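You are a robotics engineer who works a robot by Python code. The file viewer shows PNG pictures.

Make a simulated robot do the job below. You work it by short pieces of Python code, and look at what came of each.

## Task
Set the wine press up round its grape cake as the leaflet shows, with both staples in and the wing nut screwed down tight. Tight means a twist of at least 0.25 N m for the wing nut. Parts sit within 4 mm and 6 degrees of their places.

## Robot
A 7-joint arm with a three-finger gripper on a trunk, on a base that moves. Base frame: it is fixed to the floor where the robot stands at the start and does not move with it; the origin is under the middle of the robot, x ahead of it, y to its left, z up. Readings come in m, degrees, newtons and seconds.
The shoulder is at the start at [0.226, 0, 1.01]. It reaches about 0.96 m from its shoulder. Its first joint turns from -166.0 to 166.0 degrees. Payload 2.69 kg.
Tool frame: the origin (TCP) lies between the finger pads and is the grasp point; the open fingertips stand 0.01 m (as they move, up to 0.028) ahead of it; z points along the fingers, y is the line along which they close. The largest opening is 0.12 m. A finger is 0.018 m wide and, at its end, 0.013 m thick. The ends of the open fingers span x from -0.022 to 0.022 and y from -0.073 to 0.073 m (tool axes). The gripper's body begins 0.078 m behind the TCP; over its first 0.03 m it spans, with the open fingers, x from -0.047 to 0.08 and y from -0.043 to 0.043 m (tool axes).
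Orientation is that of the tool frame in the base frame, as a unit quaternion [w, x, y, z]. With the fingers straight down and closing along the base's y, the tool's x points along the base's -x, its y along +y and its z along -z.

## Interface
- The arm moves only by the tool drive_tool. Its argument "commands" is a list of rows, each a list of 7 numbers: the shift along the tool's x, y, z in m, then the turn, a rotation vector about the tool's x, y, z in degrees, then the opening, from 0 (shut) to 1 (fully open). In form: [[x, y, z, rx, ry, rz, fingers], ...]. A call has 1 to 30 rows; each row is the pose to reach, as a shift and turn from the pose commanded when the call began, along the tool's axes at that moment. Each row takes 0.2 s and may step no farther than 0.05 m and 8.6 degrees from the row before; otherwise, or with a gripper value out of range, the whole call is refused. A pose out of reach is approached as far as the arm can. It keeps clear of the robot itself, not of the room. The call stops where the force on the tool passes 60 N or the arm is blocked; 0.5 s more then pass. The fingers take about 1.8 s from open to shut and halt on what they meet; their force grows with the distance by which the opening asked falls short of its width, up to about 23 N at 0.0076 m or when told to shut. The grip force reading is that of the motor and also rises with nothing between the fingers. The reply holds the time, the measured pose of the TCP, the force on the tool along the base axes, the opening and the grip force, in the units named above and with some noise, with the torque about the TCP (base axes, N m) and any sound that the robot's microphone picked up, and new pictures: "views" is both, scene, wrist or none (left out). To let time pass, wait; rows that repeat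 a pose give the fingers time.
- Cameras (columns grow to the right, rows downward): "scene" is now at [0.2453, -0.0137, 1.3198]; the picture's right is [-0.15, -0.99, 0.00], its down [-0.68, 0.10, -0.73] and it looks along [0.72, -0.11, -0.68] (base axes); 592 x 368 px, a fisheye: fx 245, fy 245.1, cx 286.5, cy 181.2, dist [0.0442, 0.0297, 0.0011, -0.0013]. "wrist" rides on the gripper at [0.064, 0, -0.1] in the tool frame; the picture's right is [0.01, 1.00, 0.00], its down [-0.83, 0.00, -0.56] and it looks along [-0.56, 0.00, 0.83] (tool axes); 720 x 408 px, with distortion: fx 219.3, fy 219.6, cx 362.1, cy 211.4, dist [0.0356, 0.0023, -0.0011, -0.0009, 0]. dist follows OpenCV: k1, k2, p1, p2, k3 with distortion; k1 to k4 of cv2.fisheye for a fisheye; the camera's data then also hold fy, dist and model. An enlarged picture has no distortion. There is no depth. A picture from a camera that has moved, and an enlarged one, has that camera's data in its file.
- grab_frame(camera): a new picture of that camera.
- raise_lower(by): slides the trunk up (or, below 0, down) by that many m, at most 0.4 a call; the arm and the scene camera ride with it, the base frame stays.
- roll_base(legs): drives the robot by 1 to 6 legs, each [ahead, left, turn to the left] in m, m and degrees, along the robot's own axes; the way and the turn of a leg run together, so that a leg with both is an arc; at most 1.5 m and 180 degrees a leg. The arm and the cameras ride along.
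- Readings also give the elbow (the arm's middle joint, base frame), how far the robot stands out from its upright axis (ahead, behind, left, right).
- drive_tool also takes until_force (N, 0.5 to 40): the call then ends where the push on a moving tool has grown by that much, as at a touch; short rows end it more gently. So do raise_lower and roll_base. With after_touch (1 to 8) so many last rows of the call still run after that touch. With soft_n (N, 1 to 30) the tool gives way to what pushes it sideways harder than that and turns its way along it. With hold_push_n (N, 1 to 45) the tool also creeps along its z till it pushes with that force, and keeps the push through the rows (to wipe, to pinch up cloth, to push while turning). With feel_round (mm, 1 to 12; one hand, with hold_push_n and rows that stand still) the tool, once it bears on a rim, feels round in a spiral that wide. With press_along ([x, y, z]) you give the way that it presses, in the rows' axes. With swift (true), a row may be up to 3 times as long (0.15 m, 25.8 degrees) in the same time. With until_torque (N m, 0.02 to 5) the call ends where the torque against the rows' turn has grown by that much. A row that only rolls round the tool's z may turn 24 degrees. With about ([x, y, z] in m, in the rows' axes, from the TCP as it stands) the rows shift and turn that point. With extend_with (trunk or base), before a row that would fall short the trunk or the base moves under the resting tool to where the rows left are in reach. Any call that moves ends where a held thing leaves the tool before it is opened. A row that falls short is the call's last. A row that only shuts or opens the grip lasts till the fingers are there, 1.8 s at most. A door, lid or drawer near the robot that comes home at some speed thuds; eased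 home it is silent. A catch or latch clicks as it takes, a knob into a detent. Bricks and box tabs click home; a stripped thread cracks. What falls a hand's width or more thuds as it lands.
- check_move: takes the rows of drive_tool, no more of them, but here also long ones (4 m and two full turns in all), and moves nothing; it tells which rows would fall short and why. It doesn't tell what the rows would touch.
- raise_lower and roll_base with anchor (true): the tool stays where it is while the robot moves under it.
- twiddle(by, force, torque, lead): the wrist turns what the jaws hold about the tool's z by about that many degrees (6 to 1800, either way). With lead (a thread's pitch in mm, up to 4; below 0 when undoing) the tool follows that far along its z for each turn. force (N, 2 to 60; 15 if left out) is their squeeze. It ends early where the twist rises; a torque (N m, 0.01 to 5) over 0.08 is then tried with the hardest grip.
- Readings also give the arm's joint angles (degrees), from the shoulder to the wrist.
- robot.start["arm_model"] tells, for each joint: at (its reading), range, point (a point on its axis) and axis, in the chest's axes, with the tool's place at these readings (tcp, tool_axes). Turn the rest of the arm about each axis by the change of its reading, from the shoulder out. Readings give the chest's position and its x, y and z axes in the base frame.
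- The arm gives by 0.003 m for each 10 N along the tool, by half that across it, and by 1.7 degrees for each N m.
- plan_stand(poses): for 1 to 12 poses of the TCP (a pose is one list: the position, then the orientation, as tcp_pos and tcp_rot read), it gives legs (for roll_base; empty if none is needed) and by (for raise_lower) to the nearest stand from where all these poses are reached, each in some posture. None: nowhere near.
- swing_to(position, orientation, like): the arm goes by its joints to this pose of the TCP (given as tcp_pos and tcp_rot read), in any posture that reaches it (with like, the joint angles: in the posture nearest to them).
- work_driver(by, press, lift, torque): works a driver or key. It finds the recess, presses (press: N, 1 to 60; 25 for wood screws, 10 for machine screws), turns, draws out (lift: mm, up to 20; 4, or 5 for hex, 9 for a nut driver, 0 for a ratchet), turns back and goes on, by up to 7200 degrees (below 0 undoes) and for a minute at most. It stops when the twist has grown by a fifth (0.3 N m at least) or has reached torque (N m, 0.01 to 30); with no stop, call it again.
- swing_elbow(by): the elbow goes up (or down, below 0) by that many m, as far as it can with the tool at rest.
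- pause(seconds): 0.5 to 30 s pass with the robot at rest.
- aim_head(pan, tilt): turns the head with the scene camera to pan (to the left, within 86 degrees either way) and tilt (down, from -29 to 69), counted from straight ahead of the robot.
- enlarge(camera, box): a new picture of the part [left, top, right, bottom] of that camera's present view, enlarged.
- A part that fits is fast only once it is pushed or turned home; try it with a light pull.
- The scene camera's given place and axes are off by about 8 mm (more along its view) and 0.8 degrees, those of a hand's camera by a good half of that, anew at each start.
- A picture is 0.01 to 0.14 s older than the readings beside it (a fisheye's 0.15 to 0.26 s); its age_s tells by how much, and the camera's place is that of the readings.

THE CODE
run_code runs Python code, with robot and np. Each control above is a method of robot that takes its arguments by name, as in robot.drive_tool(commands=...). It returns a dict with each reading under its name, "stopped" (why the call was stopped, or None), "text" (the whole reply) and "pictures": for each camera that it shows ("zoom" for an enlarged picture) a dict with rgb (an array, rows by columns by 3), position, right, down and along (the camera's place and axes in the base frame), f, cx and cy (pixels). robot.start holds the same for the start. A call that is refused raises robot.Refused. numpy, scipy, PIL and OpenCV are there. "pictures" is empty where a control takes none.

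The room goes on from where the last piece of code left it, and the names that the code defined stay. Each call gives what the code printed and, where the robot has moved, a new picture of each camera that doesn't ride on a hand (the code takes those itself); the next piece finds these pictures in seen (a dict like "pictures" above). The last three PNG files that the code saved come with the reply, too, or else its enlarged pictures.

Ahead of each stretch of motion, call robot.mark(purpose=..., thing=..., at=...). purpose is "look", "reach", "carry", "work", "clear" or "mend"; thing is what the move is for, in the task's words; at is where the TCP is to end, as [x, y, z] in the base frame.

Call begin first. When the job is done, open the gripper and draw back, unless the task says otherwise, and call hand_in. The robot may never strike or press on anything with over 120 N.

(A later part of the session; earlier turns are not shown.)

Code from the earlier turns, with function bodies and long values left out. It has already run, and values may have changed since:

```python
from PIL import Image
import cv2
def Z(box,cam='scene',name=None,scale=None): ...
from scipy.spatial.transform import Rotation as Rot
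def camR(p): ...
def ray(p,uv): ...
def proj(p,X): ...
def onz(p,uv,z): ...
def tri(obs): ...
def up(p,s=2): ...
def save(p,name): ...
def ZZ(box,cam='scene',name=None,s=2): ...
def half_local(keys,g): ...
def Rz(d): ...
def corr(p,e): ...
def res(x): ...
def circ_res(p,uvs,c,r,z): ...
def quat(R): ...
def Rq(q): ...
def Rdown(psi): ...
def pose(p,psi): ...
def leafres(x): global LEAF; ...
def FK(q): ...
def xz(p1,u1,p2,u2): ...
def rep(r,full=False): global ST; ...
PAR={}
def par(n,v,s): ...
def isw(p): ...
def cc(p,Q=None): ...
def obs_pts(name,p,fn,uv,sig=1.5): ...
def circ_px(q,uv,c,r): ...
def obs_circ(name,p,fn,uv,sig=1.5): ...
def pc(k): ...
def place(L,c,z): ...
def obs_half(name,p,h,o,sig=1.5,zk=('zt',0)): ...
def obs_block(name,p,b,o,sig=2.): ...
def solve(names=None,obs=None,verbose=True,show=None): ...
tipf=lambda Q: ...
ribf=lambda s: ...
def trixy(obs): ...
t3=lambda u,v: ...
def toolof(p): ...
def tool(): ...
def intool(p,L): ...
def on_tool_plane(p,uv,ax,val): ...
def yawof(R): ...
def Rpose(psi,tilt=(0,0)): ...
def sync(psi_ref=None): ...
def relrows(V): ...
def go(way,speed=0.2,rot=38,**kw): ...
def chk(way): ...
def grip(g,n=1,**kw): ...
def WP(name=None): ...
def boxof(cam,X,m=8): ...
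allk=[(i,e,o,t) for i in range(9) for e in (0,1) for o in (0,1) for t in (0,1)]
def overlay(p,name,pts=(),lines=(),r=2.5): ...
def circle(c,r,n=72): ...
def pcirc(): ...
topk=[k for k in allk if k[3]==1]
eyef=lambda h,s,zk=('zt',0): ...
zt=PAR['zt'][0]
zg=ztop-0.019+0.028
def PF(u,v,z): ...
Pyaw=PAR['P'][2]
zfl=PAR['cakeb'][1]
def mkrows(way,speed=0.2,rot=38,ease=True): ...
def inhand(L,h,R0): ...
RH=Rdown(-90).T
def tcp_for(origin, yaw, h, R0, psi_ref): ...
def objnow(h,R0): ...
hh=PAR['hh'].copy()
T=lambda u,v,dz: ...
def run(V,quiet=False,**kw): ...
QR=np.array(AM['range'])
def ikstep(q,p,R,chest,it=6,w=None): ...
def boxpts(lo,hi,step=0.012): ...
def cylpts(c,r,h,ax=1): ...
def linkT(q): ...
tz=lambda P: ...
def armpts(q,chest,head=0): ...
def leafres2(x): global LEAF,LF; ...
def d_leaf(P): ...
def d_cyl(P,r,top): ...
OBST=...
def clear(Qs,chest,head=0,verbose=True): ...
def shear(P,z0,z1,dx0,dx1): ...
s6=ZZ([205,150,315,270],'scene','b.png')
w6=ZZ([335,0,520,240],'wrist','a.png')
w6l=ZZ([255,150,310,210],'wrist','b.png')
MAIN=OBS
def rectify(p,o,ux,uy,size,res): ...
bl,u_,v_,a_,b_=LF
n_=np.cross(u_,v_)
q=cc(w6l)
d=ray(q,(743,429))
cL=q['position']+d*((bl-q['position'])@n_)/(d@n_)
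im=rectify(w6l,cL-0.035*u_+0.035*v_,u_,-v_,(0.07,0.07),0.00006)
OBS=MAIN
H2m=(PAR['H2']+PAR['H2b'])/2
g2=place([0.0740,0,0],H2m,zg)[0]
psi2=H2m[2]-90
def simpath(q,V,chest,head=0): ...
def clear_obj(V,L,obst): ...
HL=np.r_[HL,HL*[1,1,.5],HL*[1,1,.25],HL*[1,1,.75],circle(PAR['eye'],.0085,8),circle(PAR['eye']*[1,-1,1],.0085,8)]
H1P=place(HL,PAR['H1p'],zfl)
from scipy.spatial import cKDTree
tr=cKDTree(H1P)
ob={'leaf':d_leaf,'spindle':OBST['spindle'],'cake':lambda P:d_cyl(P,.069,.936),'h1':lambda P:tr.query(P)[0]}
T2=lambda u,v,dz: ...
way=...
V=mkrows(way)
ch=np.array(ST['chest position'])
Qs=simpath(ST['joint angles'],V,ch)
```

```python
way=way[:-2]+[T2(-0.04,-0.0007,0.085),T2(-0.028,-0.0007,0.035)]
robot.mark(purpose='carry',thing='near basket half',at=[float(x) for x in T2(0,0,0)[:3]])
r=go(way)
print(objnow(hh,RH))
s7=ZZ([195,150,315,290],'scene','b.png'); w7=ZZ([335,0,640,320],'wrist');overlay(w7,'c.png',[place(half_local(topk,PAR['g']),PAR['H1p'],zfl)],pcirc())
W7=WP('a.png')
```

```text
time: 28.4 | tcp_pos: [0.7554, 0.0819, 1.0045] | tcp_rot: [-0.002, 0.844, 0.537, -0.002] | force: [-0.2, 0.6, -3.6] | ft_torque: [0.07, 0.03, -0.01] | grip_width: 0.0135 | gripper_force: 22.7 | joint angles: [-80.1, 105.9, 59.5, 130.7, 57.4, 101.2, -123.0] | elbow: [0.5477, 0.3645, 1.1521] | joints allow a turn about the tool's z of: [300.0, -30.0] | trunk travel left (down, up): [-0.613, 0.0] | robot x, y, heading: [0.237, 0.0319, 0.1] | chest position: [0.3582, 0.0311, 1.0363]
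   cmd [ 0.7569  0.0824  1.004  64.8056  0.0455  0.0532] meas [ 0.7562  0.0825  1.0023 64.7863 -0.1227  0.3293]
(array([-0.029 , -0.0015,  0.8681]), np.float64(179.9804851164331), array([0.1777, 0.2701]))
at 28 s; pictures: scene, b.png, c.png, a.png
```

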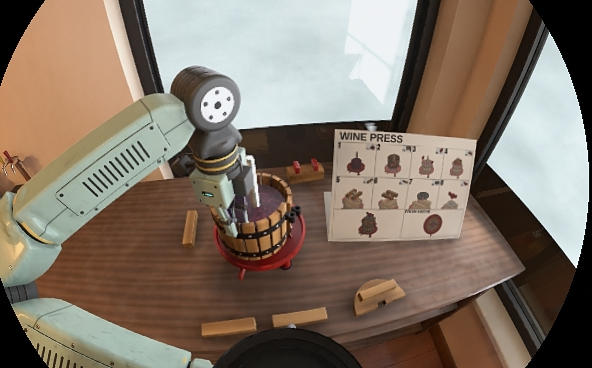

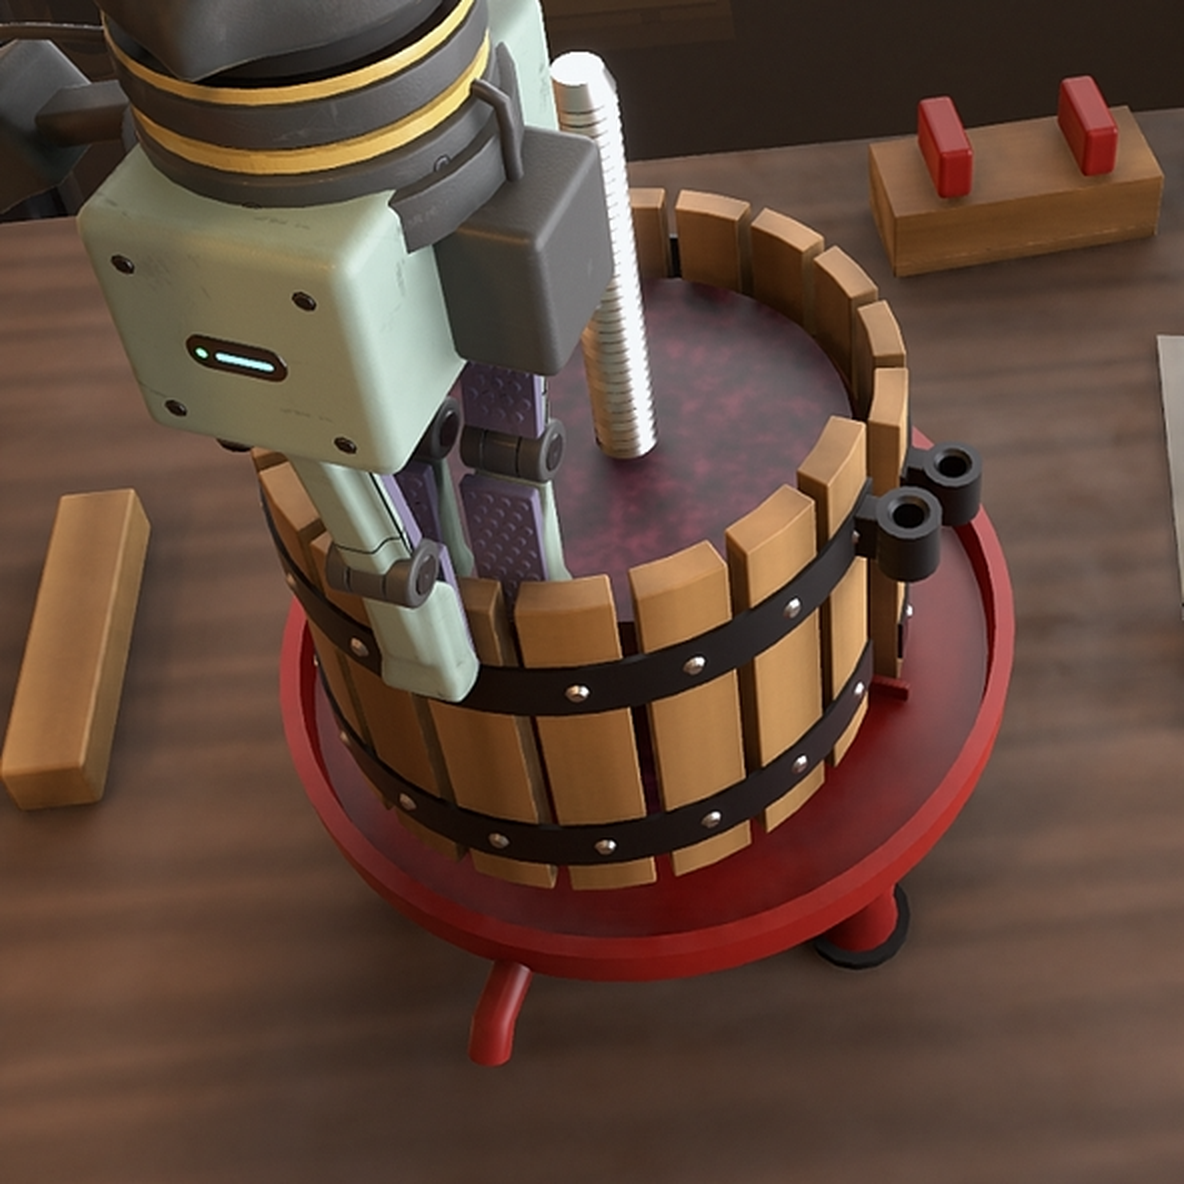

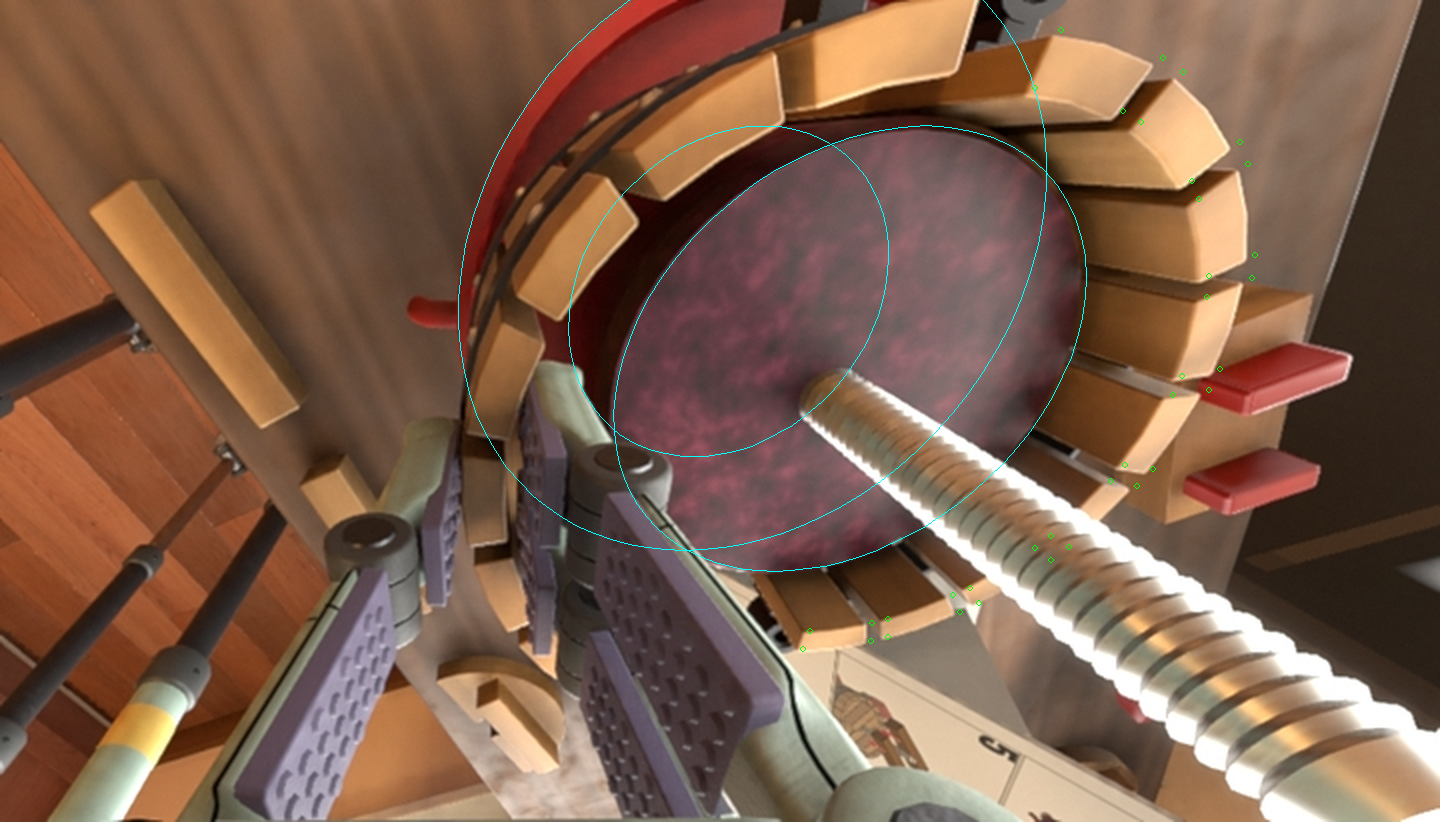

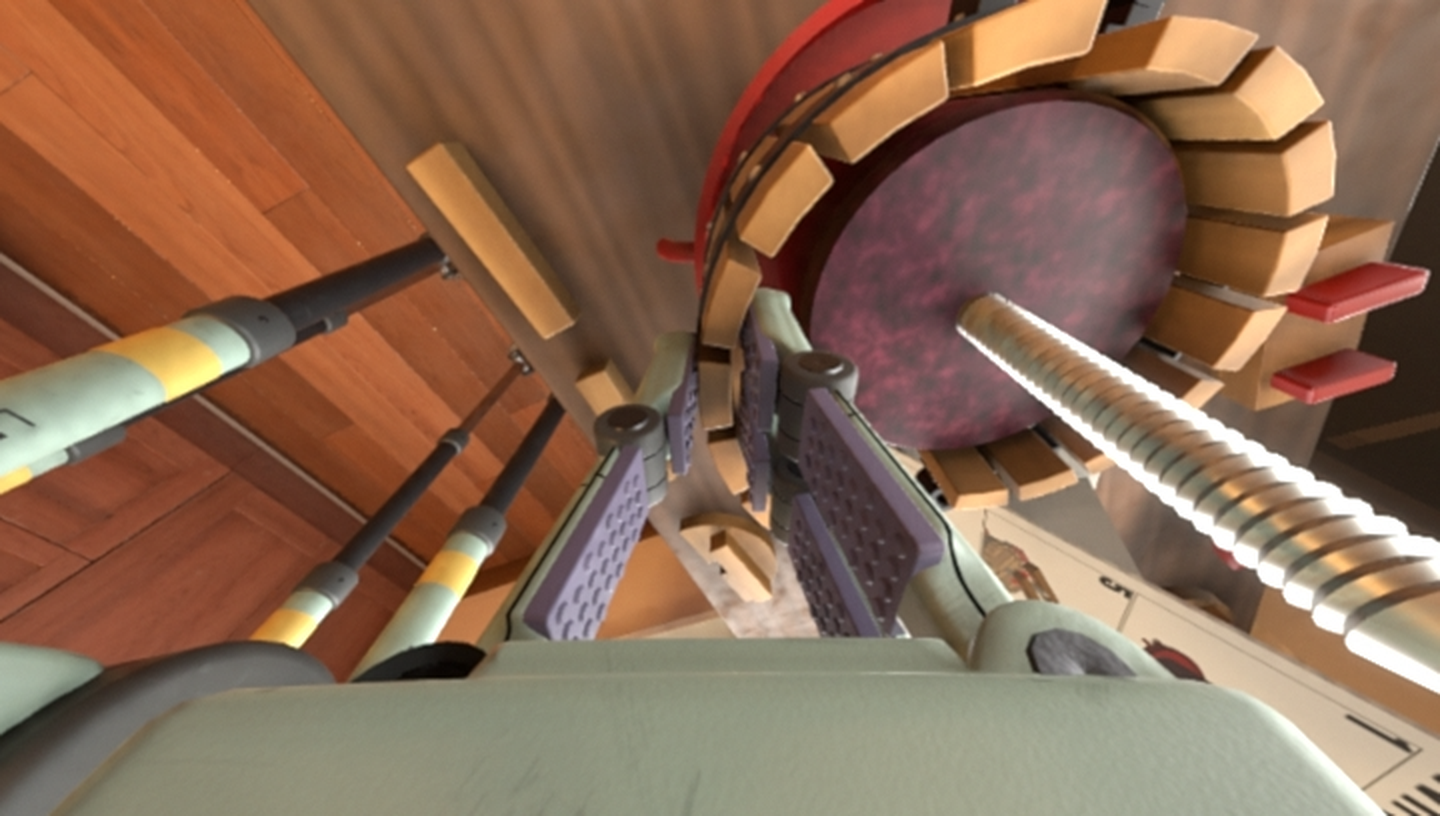

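```python
def cc(p,Q=None):
    Q=Q or PAR; q=corr(p,Q['ew'] if isw(p) else Q['es'])
    if p.get('lag') in Q:
        l=Q[p['lag']];q['position']=q['position']+l[:3];Rl=Rot.from_rotvec(np.radians(l[3:])).as_matrix()
        for k in ('right','down','along'): q[k]=Rl@q[k]
    return q
def lag(p,n,s=(.001,.001,.001,.15,.15,.15)):
    par(n,np.zeros(6),s)
    for x in (p if isinstance(p,list) else [p]): x['lag']=n
OBS=[]
lag(w7,'lw7');lag(s7,'ls7',(.0005,.0005,.0005,.05,.05,.05));lag(s6,'ls6',(.0005,.0005,.0005,.05,.05,.05))
par('hh2',[-0.003,0.074,0.133,0,0,0],[.005,.005,.005,1,1,3]);par('lag',[0,0,0],.002)
obs_half('s6',s6,'H1p',{(0,0,1,1):(264,373),(0,0,0,1):(296,380),(0,1,0,1):(345,330),(0,1,1,1):(320,315),(1,0,1,1):(335,303),(1,0,0,1):(360,319),(1,1,0,1):(423,283),(1,1,1,1):(407,262),(2,0,1,1):(428,255),(2,0,0,1):(441,276),(3,1,1,1):(619,224),(4,0,1,1):(641,225),(4,0,0,1):(631,247),(4,1,0,1):(703,261),(4,1,1,1):(721,240),(5,0,1,1):(739,247),(5,0,0,1):(721,267),(5,1,0,1):(783,297),(5,1,1,1):(809,280),(6,0,1,1):(824,291),(6,0,0,1):(797,308),(6,1,0,1):(841,353),(6,1,1,1):(873,341),(7,0,1,1):(882,357),(7,0,0,1):(848,367),(7,1,0,1):(868,425),(7,1,1,1):(906,420),(8,0,1,1):(908,439),(8,0,0,1):(871,440),(8,1,0,1):(863,501),(8,1,1,1):(901,508)},1.5,('zf',0))
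obs_pts('s6e',s6,eyef('H1p',(1,-1),('zf',0)),[(247,399),(963,550)],1)
obs_pts('s6t',s6,lambda Q:np.r_[[tipf(Q)],ribf(-1)(Q)],[(514,80),(910,821)],1)
obs_half('w7h1',w7,'H1p',{(0,0,1,1):(1052,36),(0,0,0,1):(1027,90),(0,1,0,1):(1114,116),(0,1,1,1):(1152,65),(1,0,1,1):(1172,79),(1,0,0,1):(1131,127),(1,1,0,1):(1182,185),(1,1,1,1):(1229,147),(2,0,1,1):(1237,170),(2,0,0,1):(1189,204),(2,1,0,1):(1200,280),(2,1,1,1):(1245,260),(3,0,1,1):(1242,283),(3,0,0,1):(1198,299),(3,1,0,1):(1173,380),(3,1,1,1):(1210,373),(4,0,1,1):(1200,394),(4,0,0,1):(1164,397),(4,1,0,1):(1117,466),(4,1,1,1):(1144,472),(5,0,1,1):(1129,489),(8,1,1,1):(798,650),(8,0,1,1):(865,641),(8,0,0,1):(867,623)},1.5,('zf',0))
obs_circ('w7cake',w7,pc('cake'),[(1084,260),(1070,190),(1030,148),(980,130),(920,127),(1068,350),(1035,425),(910,530),(830,564),(760,571)],2.5)
obs_circ('w7rim',w7,pc('rim'),[(620,5),(560,62),(500,152),(470,230)],3)
o={(8,1,0,1):(957,73),(8,0,0,1):(816,108),(7,1,0,1):(783,122),(7,1,1,1):(775,52),(7,0,0,1):(663,200),(7,0,1,1):(634,150),(6,1,0,1):(638,222),(6,1,1,1):(606,175),(6,0,0,1):(558,320),(6,0,1,1):(518,296),(5,1,0,1):(544,342),(5,1,1,1):(503,321),(5,0,0,1):(505,438),(5,0,1,1):(466,434),(4,1,0,1):(503,459),(4,1,1,1):(465,457),(4,0,0,1):(506,541),(4,0,1,1):(470,545),(3,0,0,1):(527,623),(3,0,1,1):(503,631)}
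del o[(3,0,0,1)]
ks=list(o);obs_pts('w',w7,lambda Q:(lambda P,l,c:(P-c)@Rot.from_rotvec(np.radians(l[3:])).as_matrix().T+c+l[:3])(intool(w7,inhand(half_local(ks,Q['g']),Q['hh2'],RH)),Q['lw7'],corr(w7,Q['ew'])['position']),list(o.values()))
obs_pts('s7t',s7,lambda Q:np.r_[[tipf(Q)],ribf(-1)(Q),eyef('H1p',(-1,),('zf',0))(Q)],[(578,68),(908,686),(953,465)],1)
obs_half('s7h1',s7,'H1p',{(4,0,1,1):(683,190),(4,1,1,1):(750,204),(5,0,1,1):(765,208),(5,1,1,1):(824,236),(6,0,1,1):(836,246),(6,1,1,1):(877,286),(7,0,1,1):(885,300),(7,1,1,1):(905,353),(8,0,1,1):(907,369)},1.5,('zf',0))
o2={(0,0,0,1):(833,417),(0,0,1,1):(866,426),(0,1,0,1):(798,472),(0,1,1,1):(828,485),(1,0,0,1):(787,484),(1,0,1,1):(813,501),(1,1,0,1):(727,531),(1,1,1,1):(746,552),(2,0,0,1):(708,540),(2,0,1,1):(725,563),(2,1,0,1):(629,570),(2,1,1,1):(635,596),(3,0,0,1):(608,575),(3,0,1,1):(611,603),(3,1,0,1):(522,583),(3,1,1,1):(514,611),(3,1,1,0):(572,889),(3,0,1,0):(657,882),(2,1,1,0):(675,878),(2,0,1,0):(751,845),(1,1,1,0):(768,833),(4,0,1,0):(552,888)}
ks2=list(o2)
obs_pts('s',s7,lambda Q:intool(w7,inhand(np.r_[half_local(ks2,Q['g']),[Q['eye']]],Q['hh2'],RH))+Q['lag'],list(o2.values())+[(908,514)])
solve(['hh2','lag','lw7','ls7','ls6','H1p','zf'])
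print(Rz(-Pyaw)[:2,:2]@(PAR['H1p']-PAR['P'])[:2],PAR['H1p'][2]-Pyaw)
O7=OBS;OBS=MAIN
w7z=ZZ([560,250,660,335],'wrist','a.png');w7s=ZZ([620,100,720,215],'wrist','b.png')
```

```text
hh2 [-0.0011  0.0722  0.1338  0.5998 -0.0294 -1.5114] +- [0.0003 0.0003 0.0002 0.1313 0.105  0.1038]
lag [0.0016 0.0006 0.003 ] +- [0.0007 0.0002 0.0009]
lw7 [-0.      0.0003  0.0018 -0.0366  0.0019  0.1024] +- [0.0005 0.0004 0.0005 0.1062 0.1107 0.1034]
ls7 [-0.      0.0002 -0.0002  0.0131  0.0036  0.0215] +- [0.0004 0.0003 0.0004 0.0402 0.036  0.0426]
ls6 [-0.0004  0.     -0.      0.0195  0.0172 -0.0009] +- [0.0004 0.0003 0.0004 0.039  0.0373 0.0414]
H1p [  0.8481   0.0384 -25.4244] +- [0.0004 0.0002 0.0813]
zf [0.8365] +- [0.0004]
{'s6': 1.0, 's6e': 1.7, 's6t': 1.9, 'w7h1': 0.9, 'w7cake': 6.9, 'w7rim': 1.4, 'w': 1.5, 's7t': 1.1, 's7h1': 0.9, 's': 1.0}
[-0.0002 -0.001 ] -0.12185118217896829
at 28 s; pictures: a.png, b.png
```

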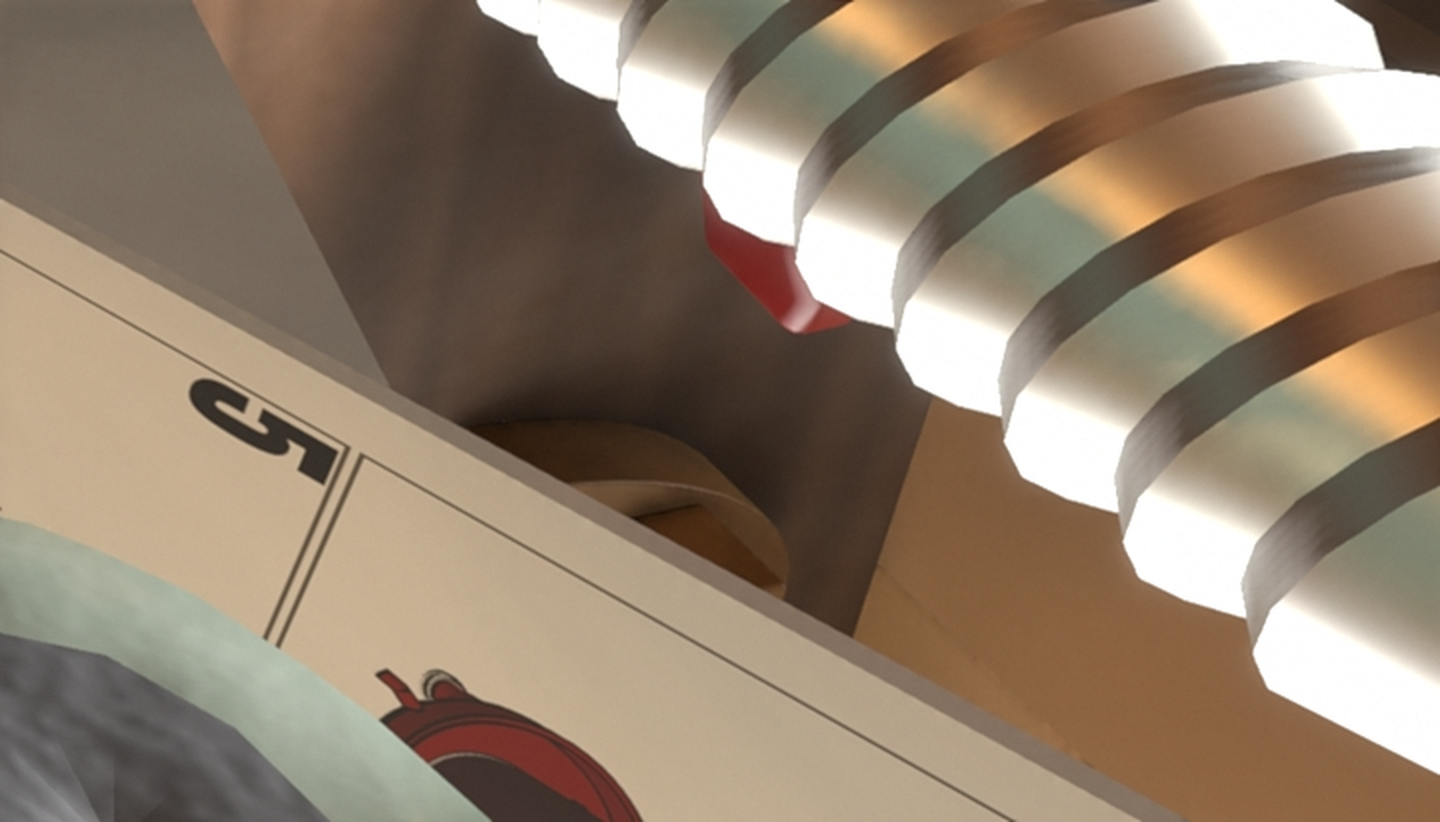

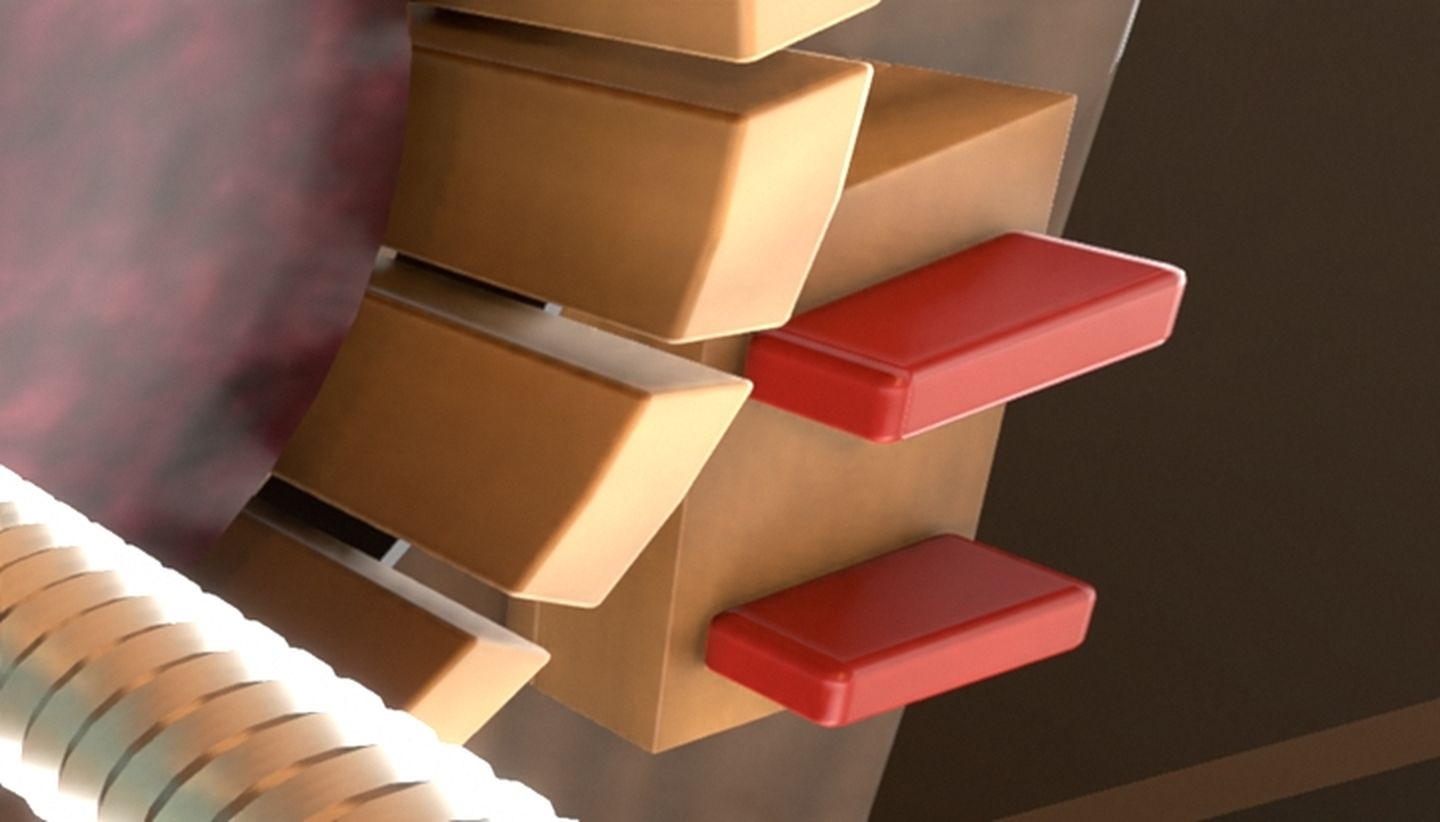

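```python
hh2=PAR['hh2'].copy();zfl=0.8362
T2=lambda u,v,dz,dy=-0.12:(*tcp_for(PF(u,v,zfl+dz),Pyaw+180+dy,hh2,RH,65),0)
print(objnow(hh2,RH))
r=go([T2(-0.015,-0.0006,0.02),T2(-0.004,-0.0006,0.012),T2(-0.0005,-0.0006,0.008)],speed=0.04)
print(objnow(hh2,RH))
s8=ZZ([262,185,312,235],'scene','b.png'); w8=ZZ([335,0,640,320],'wrist');overlay(w8,'c.png',[place(half_local(topk,PAR['g']),PAR['H1p'],zfl)],pcirc())
w8b=ZZ([480,0,640,90],'wrist','a.png')
```

```text
(array([-0.0305, -0.0019,  0.8682]), np.float64(181.59695055683522), array([0.8445, 0.2899]))
time: 30.0 | tcp_pos: [0.7817, 0.0722, 0.9767] | tcp_rot: [0.006, 0.853, 0.521, 0.003] | force: [-0.5, -0.3, -2.7] | ft_torque: [0.06, 0.08, 0.02] | grip_width: 0.0135 | gripper_force: 22.7 | joint angles: [-76.2, 104.0, 64.7, 129.9, 63.0, 98.7, -121.8] | elbow: [0.5691, 0.3605, 1.1405] | joints allow a turn about the tool's z of: [300.0, -50.0] | trunk travel left (down, up): [-0.613, 0.0] | robot x, y, heading: [0.237, 0.0319, 0.1] | chest position: [0.358, 0.0317, 1.0355]
   cmd [ 0.7828  0.0731  0.9772 63.0661 -0.2382 -0.5513] meas [ 0.7821  0.072   0.9752 62.8878 -0.6021 -0.5355]
(array([-0.0004, -0.0029,  0.8424]), np.float64(179.70031468944), array([-0.1412,  0.3339]))
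at 30 s; pictures: scene, b.png, c.png, a.png
```

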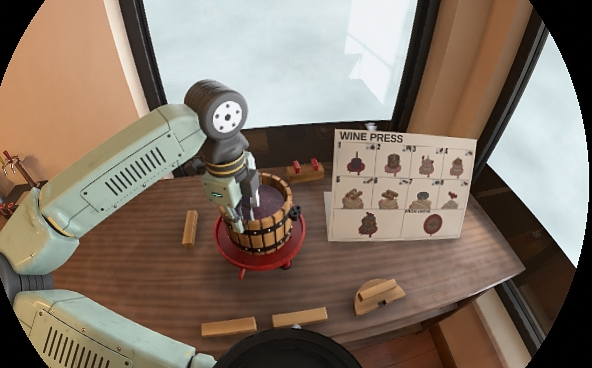

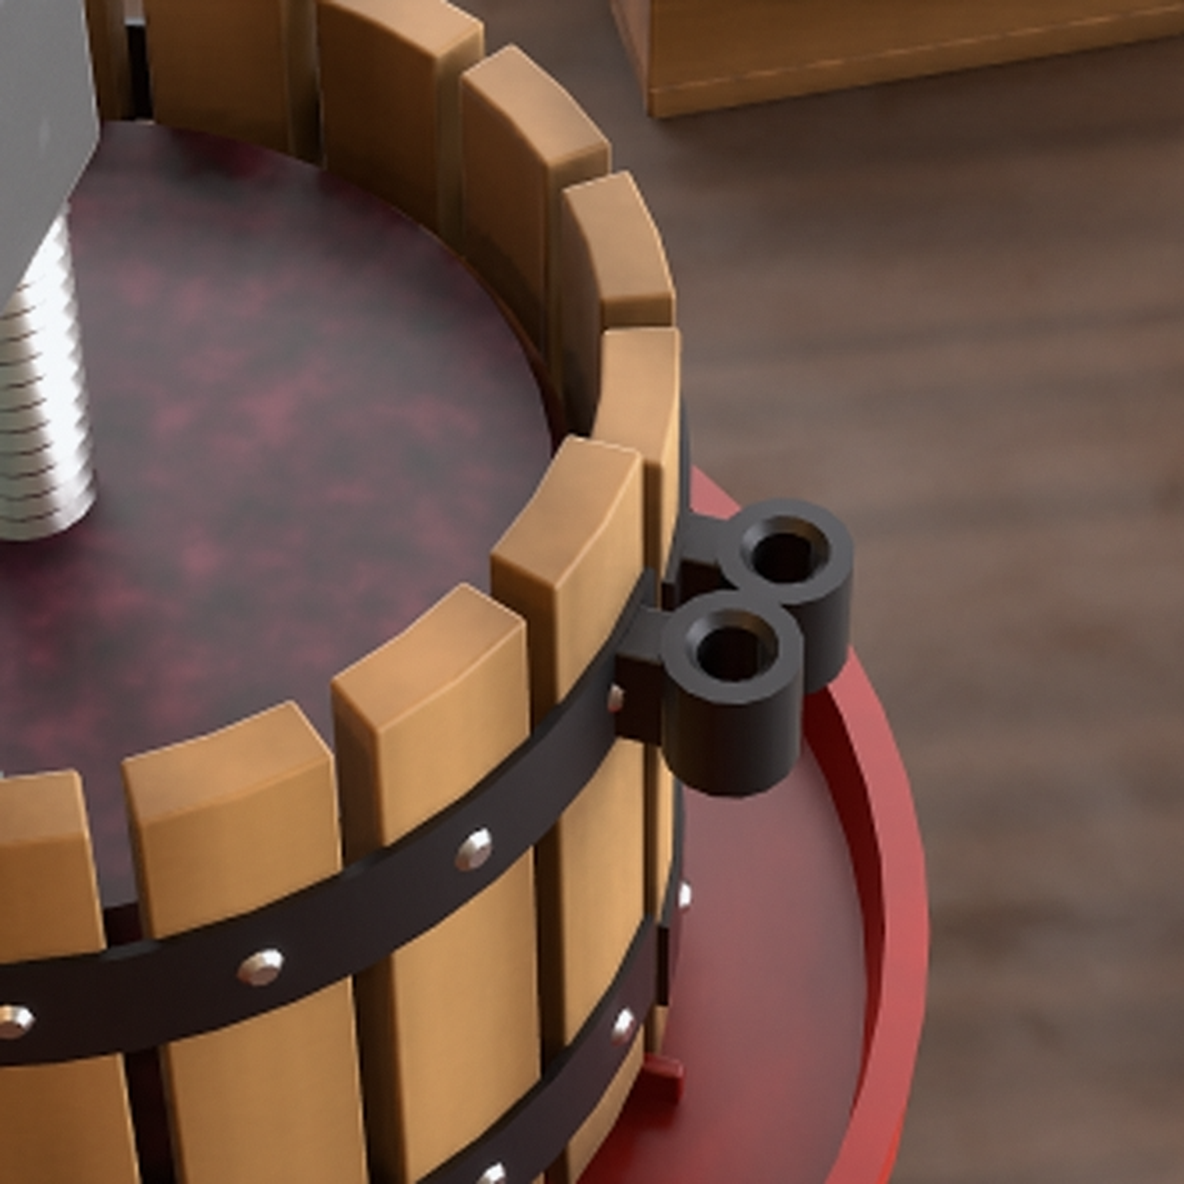

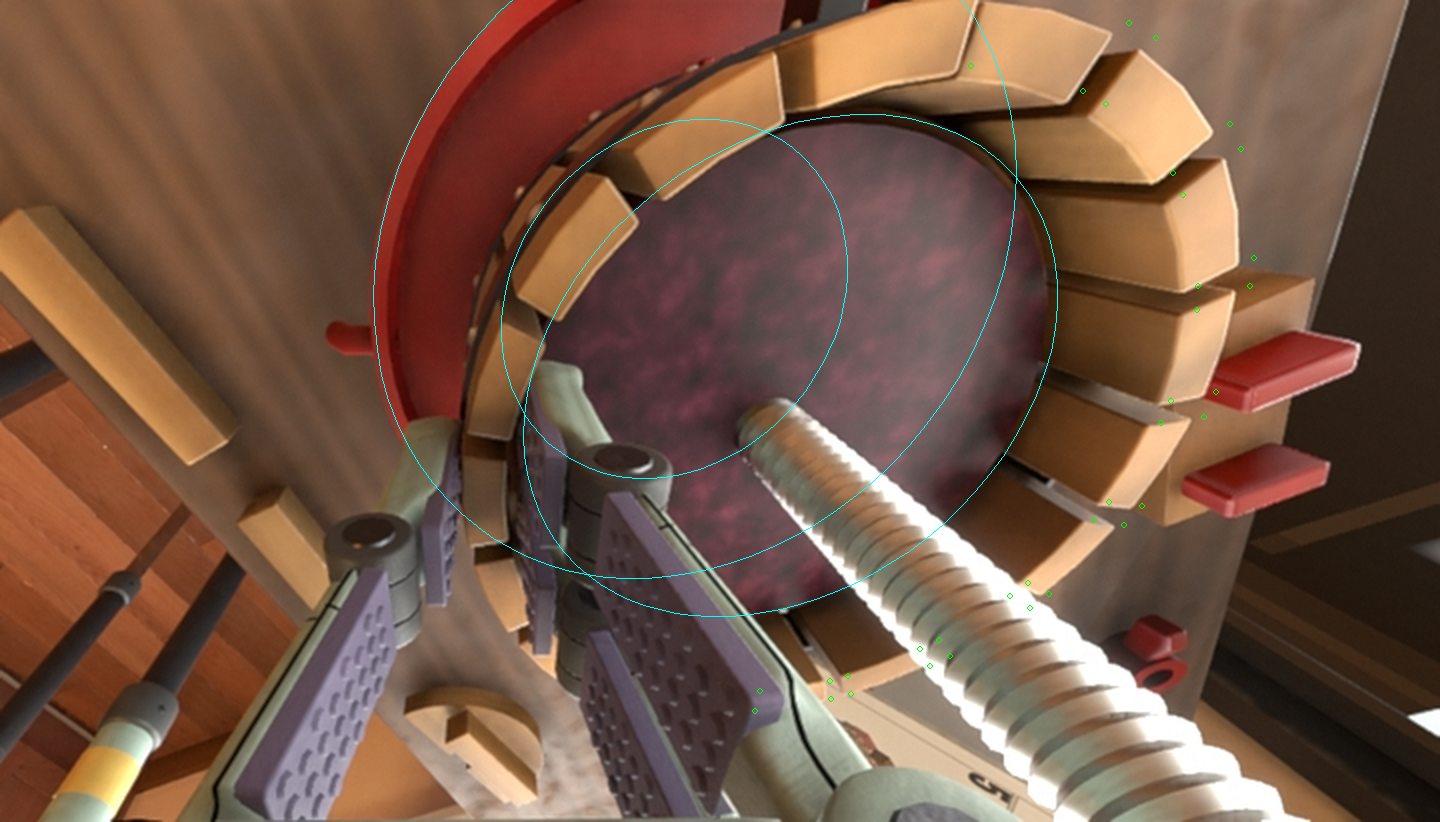

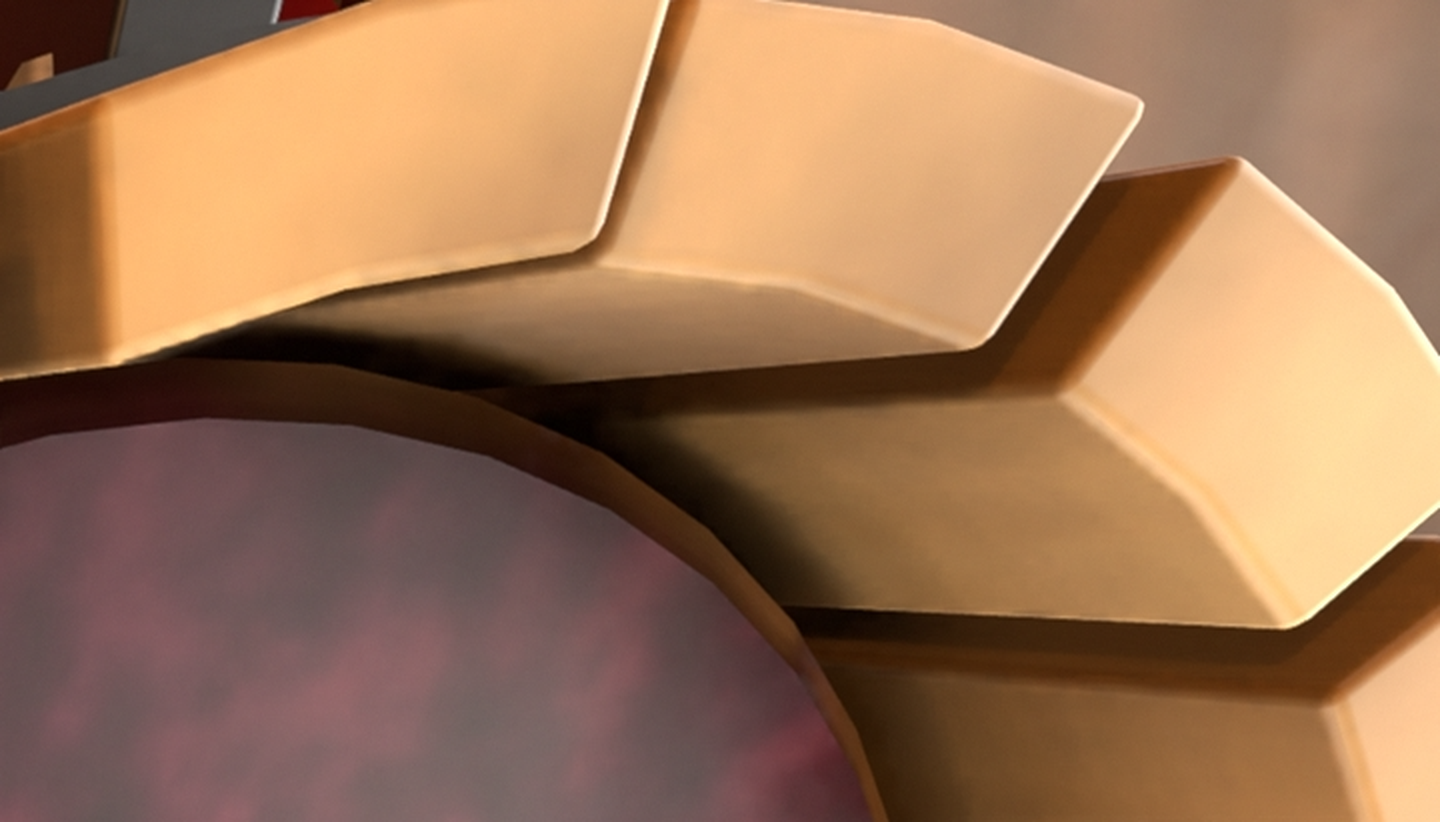

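```python
def truetool(p,Q=None):
    Q=Q or PAR;t,R=toolof(p)
    if p.get('lag') in Q:
        l=Q[p['lag']];c=corr(p,Q['ew'])['position'];Rl=Rot.from_rotvec(np.radians(l[3:])).as_matrix();t=Rl@(t-c)+c+l[:3];R=Rl@R
    return t,R
def objin(p,h,R0):
    t,R=truetool(p); Ro=R@Rot.from_rotvec(np.radians(h[3:])).as_matrix()@R0; o=t+R@h[:3]; return o,Ro
def toP(X): return (np.atleast_2d(X)-[PAR['P'][0],PAR['P'][1],0])@Rz(PAR['P'][2])
OBS=[];lag([w8,w8b],'lw8',(.002,.002,.003,.2,.2,.2))
obs_half('w8h1',w8,'H1p',{(0,1,0,1):(1068,102),(0,1,1,1):(1111,33),(1,0,1,1):(1140,49),(1,0,0,1):(1092,115),(1,1,0,1):(1157,183),(1,1,1,1):(1213,131),(2,0,1,1):(1224,157),(2,0,0,1):(1169,205),(2,1,0,1):(1183,291),(2,1,1,1):(1238,264),(3,0,1,1):(1234,290),(3,0,0,1):(1183,315),(3,1,0,1):(1162,403),(3,1,1,1):(1203,394),(4,0,1,1):(1191,419),(4,0,0,1):(1150,423),(4,1,0,1):(1098,502),(4,1,1,1):(1131,508),(5,0,1,1):(1114,526),(5,0,0,1):(1083,520)},1.5,('zf',0))
obs_half('w8b',w8b,'H1p',{(0,0,0,1):(598,266),(0,1,0,1):(982,350),(0,1,1,1):(1146,101),(1,0,1,1):(1238,154),(1,0,0,1):(1065,397),(1,1,0,1):(1292,631),(2,0,0,1):(1332,704)},4,('zf',0))
obs_circ('w8cake',w8b,pc('cake'),[(50,434),(210,418),(360,425),(490,460),(605,510),(710,582),(790,664),(845,750)],4)
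obs_circ('w8rim',w8,pc('rim'),[(520,0),(450,80),(400,180),(377,290),(385,380)],3)
solve(['lw8'])
o,Ro=objin(w8,hh2,RH);print(toP(o),yawof(Ro)-Pyaw,np.degrees(Rz(-Pyaw)@Ro[:,2])[:2])
E=np.array([PAR['eye'],PAR['eye']*[1,-1,1]])
print('held eyes',toP(E@Ro.T+o));print('h1 eyes',toP(eyef('H1p',(-1,1),('zf',0))(PAR)))
ze=PAR['zf'][0]+PAR['eye'][2]
print('scene h1',toP(onz(cc(s8),(785,551),ze)),'h2',[toP(onz(cc(s8),(732,646),ze+d)) for d in (.007,.008,.009,.01)])
OBS=MAIN
```

```text
lw8 [ 0.0011  0.0014  0.0019 -0.0357  0.0024 -0.1764] +- [0.0004 0.0003 0.0004 0.12   0.1314 0.0922]
{'w8h1': 1.4, 'w8b': 6.9, 'w8cake': 3.2, 'w8rim': 2.4}
[[-0.0001 -0.0016  0.8443]] 179.52397641204686 [-0.1532  0.3677]
held eyes [[-0.0134 -0.0951  0.9483]
 [-0.0119  0.0935  0.9471]]
h1 eyes [[ 0.0119 -0.0953  0.9399]
 [ 0.0123  0.0933  0.9399]]
scene h1 [[ 0.012  -0.095   0.9399]] h2 [array([[-0.0097, -0.0938,  0.9469]]), array([[-0.0105, -0.094 ,  0.9479]]), array([[-0.0113, -0.0942,  0.9489]]), array([[-0.0121, -0.0943,  0.9499]])]
at 30 s; pictures: none, as the robot has not moved
```

```python
r=run([T2(-0.0005,-0.0002,d,0.05) for d in (0.005,0.0025,0.001,0,-0.001,-0.002,-0.003,-0.004)],until_force=3)
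print(objnow(hh2,RH))
s9=ZZ([262,185,312,235],'scene','b.png'); w9=ZZ([335,0,640,320],'wrist','c.png')
```

```text
time: 31.0 | tcp_pos: [0.7816, 0.0726, 0.9759] | tcp_rot: [0.005, 0.851, 0.525, 0.002] | force: [-0.3, 1.1, -2.9] | ft_torque: [0.02, 0.09, 0.0] | grip_width: 0.0135 | gripper_force: 22.8 | joint angles: [-76.3, 104.1, 64.9, 129.9, 63.0, 98.6, -122.2] | elbow: [0.5689, 0.357, 1.1396] | joints allow a turn about the tool's z of: [300.0, -50.0] | trunk travel left (down, up): [-0.612, 0.001] | robot x, y, heading: [0.237, 0.0319, 0.1] | chest position: [0.3579, 0.0317, 1.0355] | stopped in row 3: the force on the tool changed by as much as was asked; the commanded pose now lies on the row's line, as far along as the tool got
   cmd [ 0.7829  0.0732  0.9756 63.1598 -0.2373 -0.5517] meas [ 0.7829  0.0734  0.9756 63.2771 -0.4634 -0.55  ]
(array([-0.0004, -0.0005,  0.8427]), np.float64(180.09008218821828), array([-0.0952,  0.2063]))
at 31 s; pictures: scene, b.png, c.png
```

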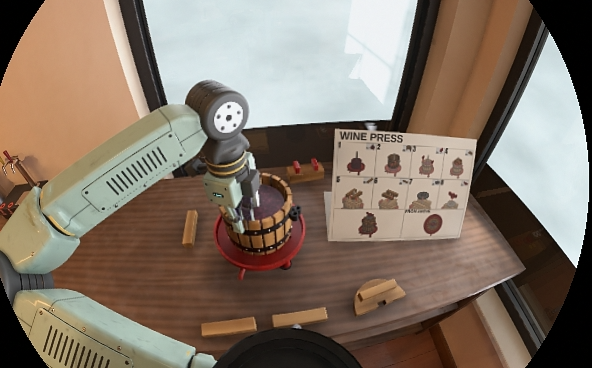

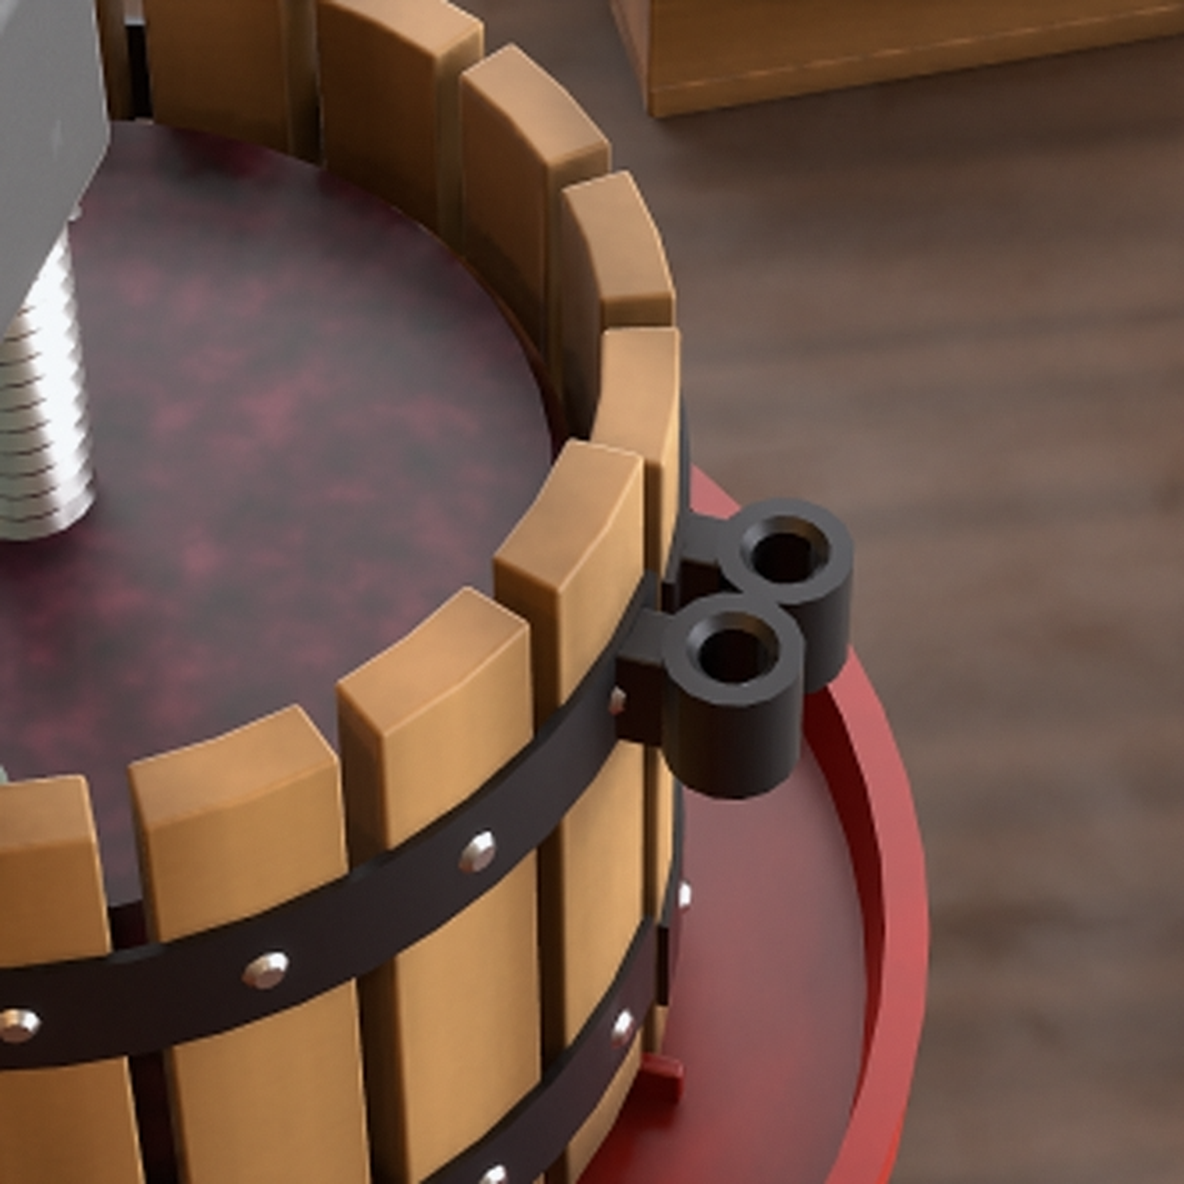

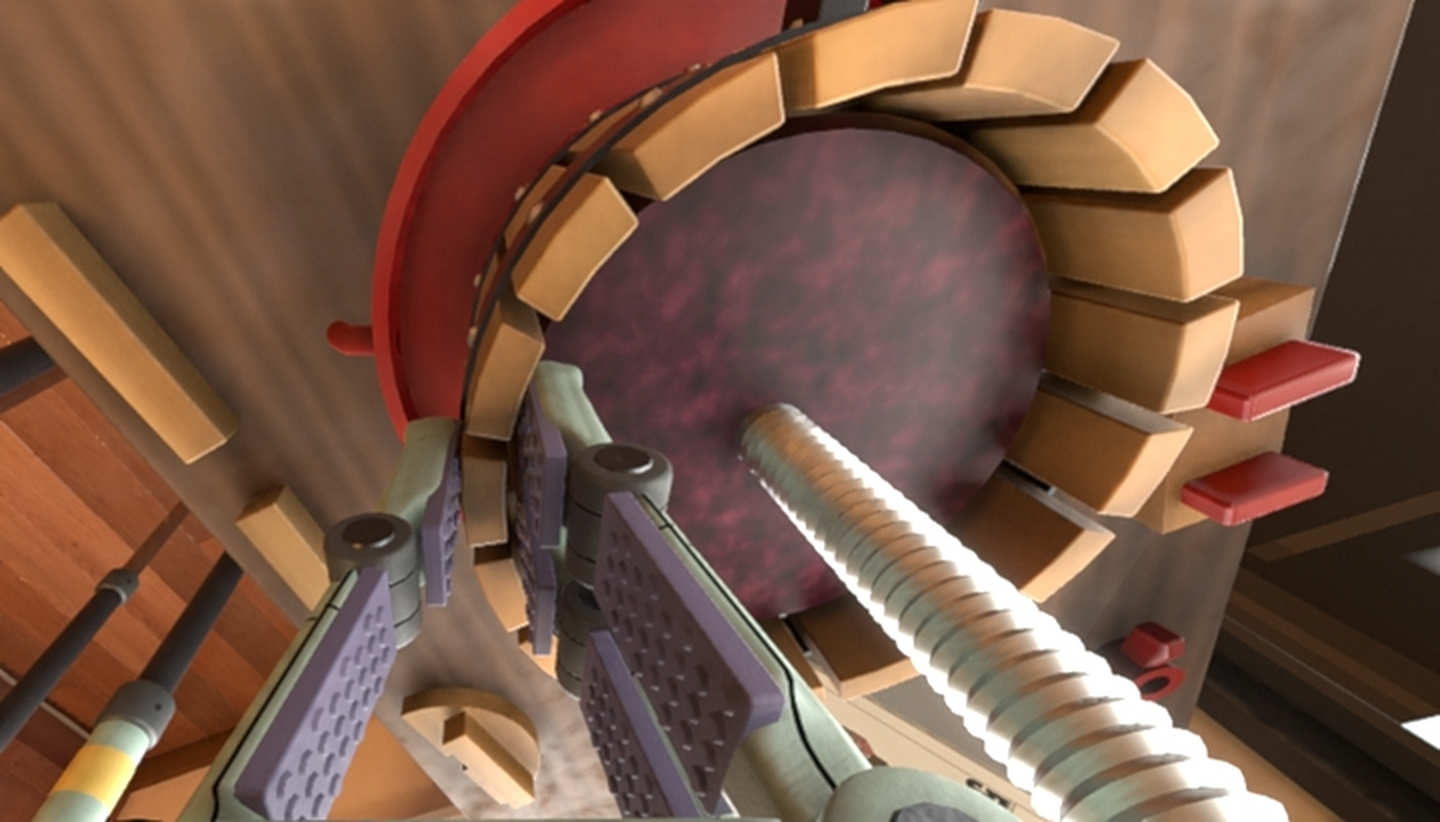

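```python
r=run([T2(u,-0.0005,d,0.0) for u,d in ((-0.0018,0.0068),(-0.0023,0.0055),(-0.0023,0.0035),(-0.002,0.002),(-0.0015,0.001))],until_force=3.5)
print(objnow(hh2,RH))
s9=ZZ([262,185,312,235],'scene','b.png'); w9=ZZ([335,0,640,320],'wrist','c.png')
```

```text
time: 32.2 | tcp_pos: [0.7799, 0.074, 0.9706] | tcp_rot: [0.005, 0.851, 0.525, 0.002] | force: [0.0, 0.6, -3.4] | ft_torque: [0.06, 0.1, 0.01] | grip_width: 0.0135 | gripper_force: 23.2 | joint angles: [-76.6, 103.8, 65.2, 130.5, 63.5, 98.3, -122.2] | elbow: [0.5693, 0.3596, 1.1338] | joints allow a turn about the tool's z of: [300.0, -50.0] | trunk travel left (down, up): [-0.612, 0.001] | robot x, y, heading: [0.237, 0.0319, 0.1] | chest position: [0.3579, 0.0317, 1.0355]
   cmd [ 0.7819  0.0735  0.9702 63.1861 -0.237  -0.5518] meas [ 0.7801  0.0733  0.9705 63.3568 -0.5401 -0.5801]
(array([-0.0027, -0.0018,  0.8376]), np.float64(180.16959147246126), array([-0.1552,  0.2637]))
at 32 s; pictures: scene, b.png, c.png
```

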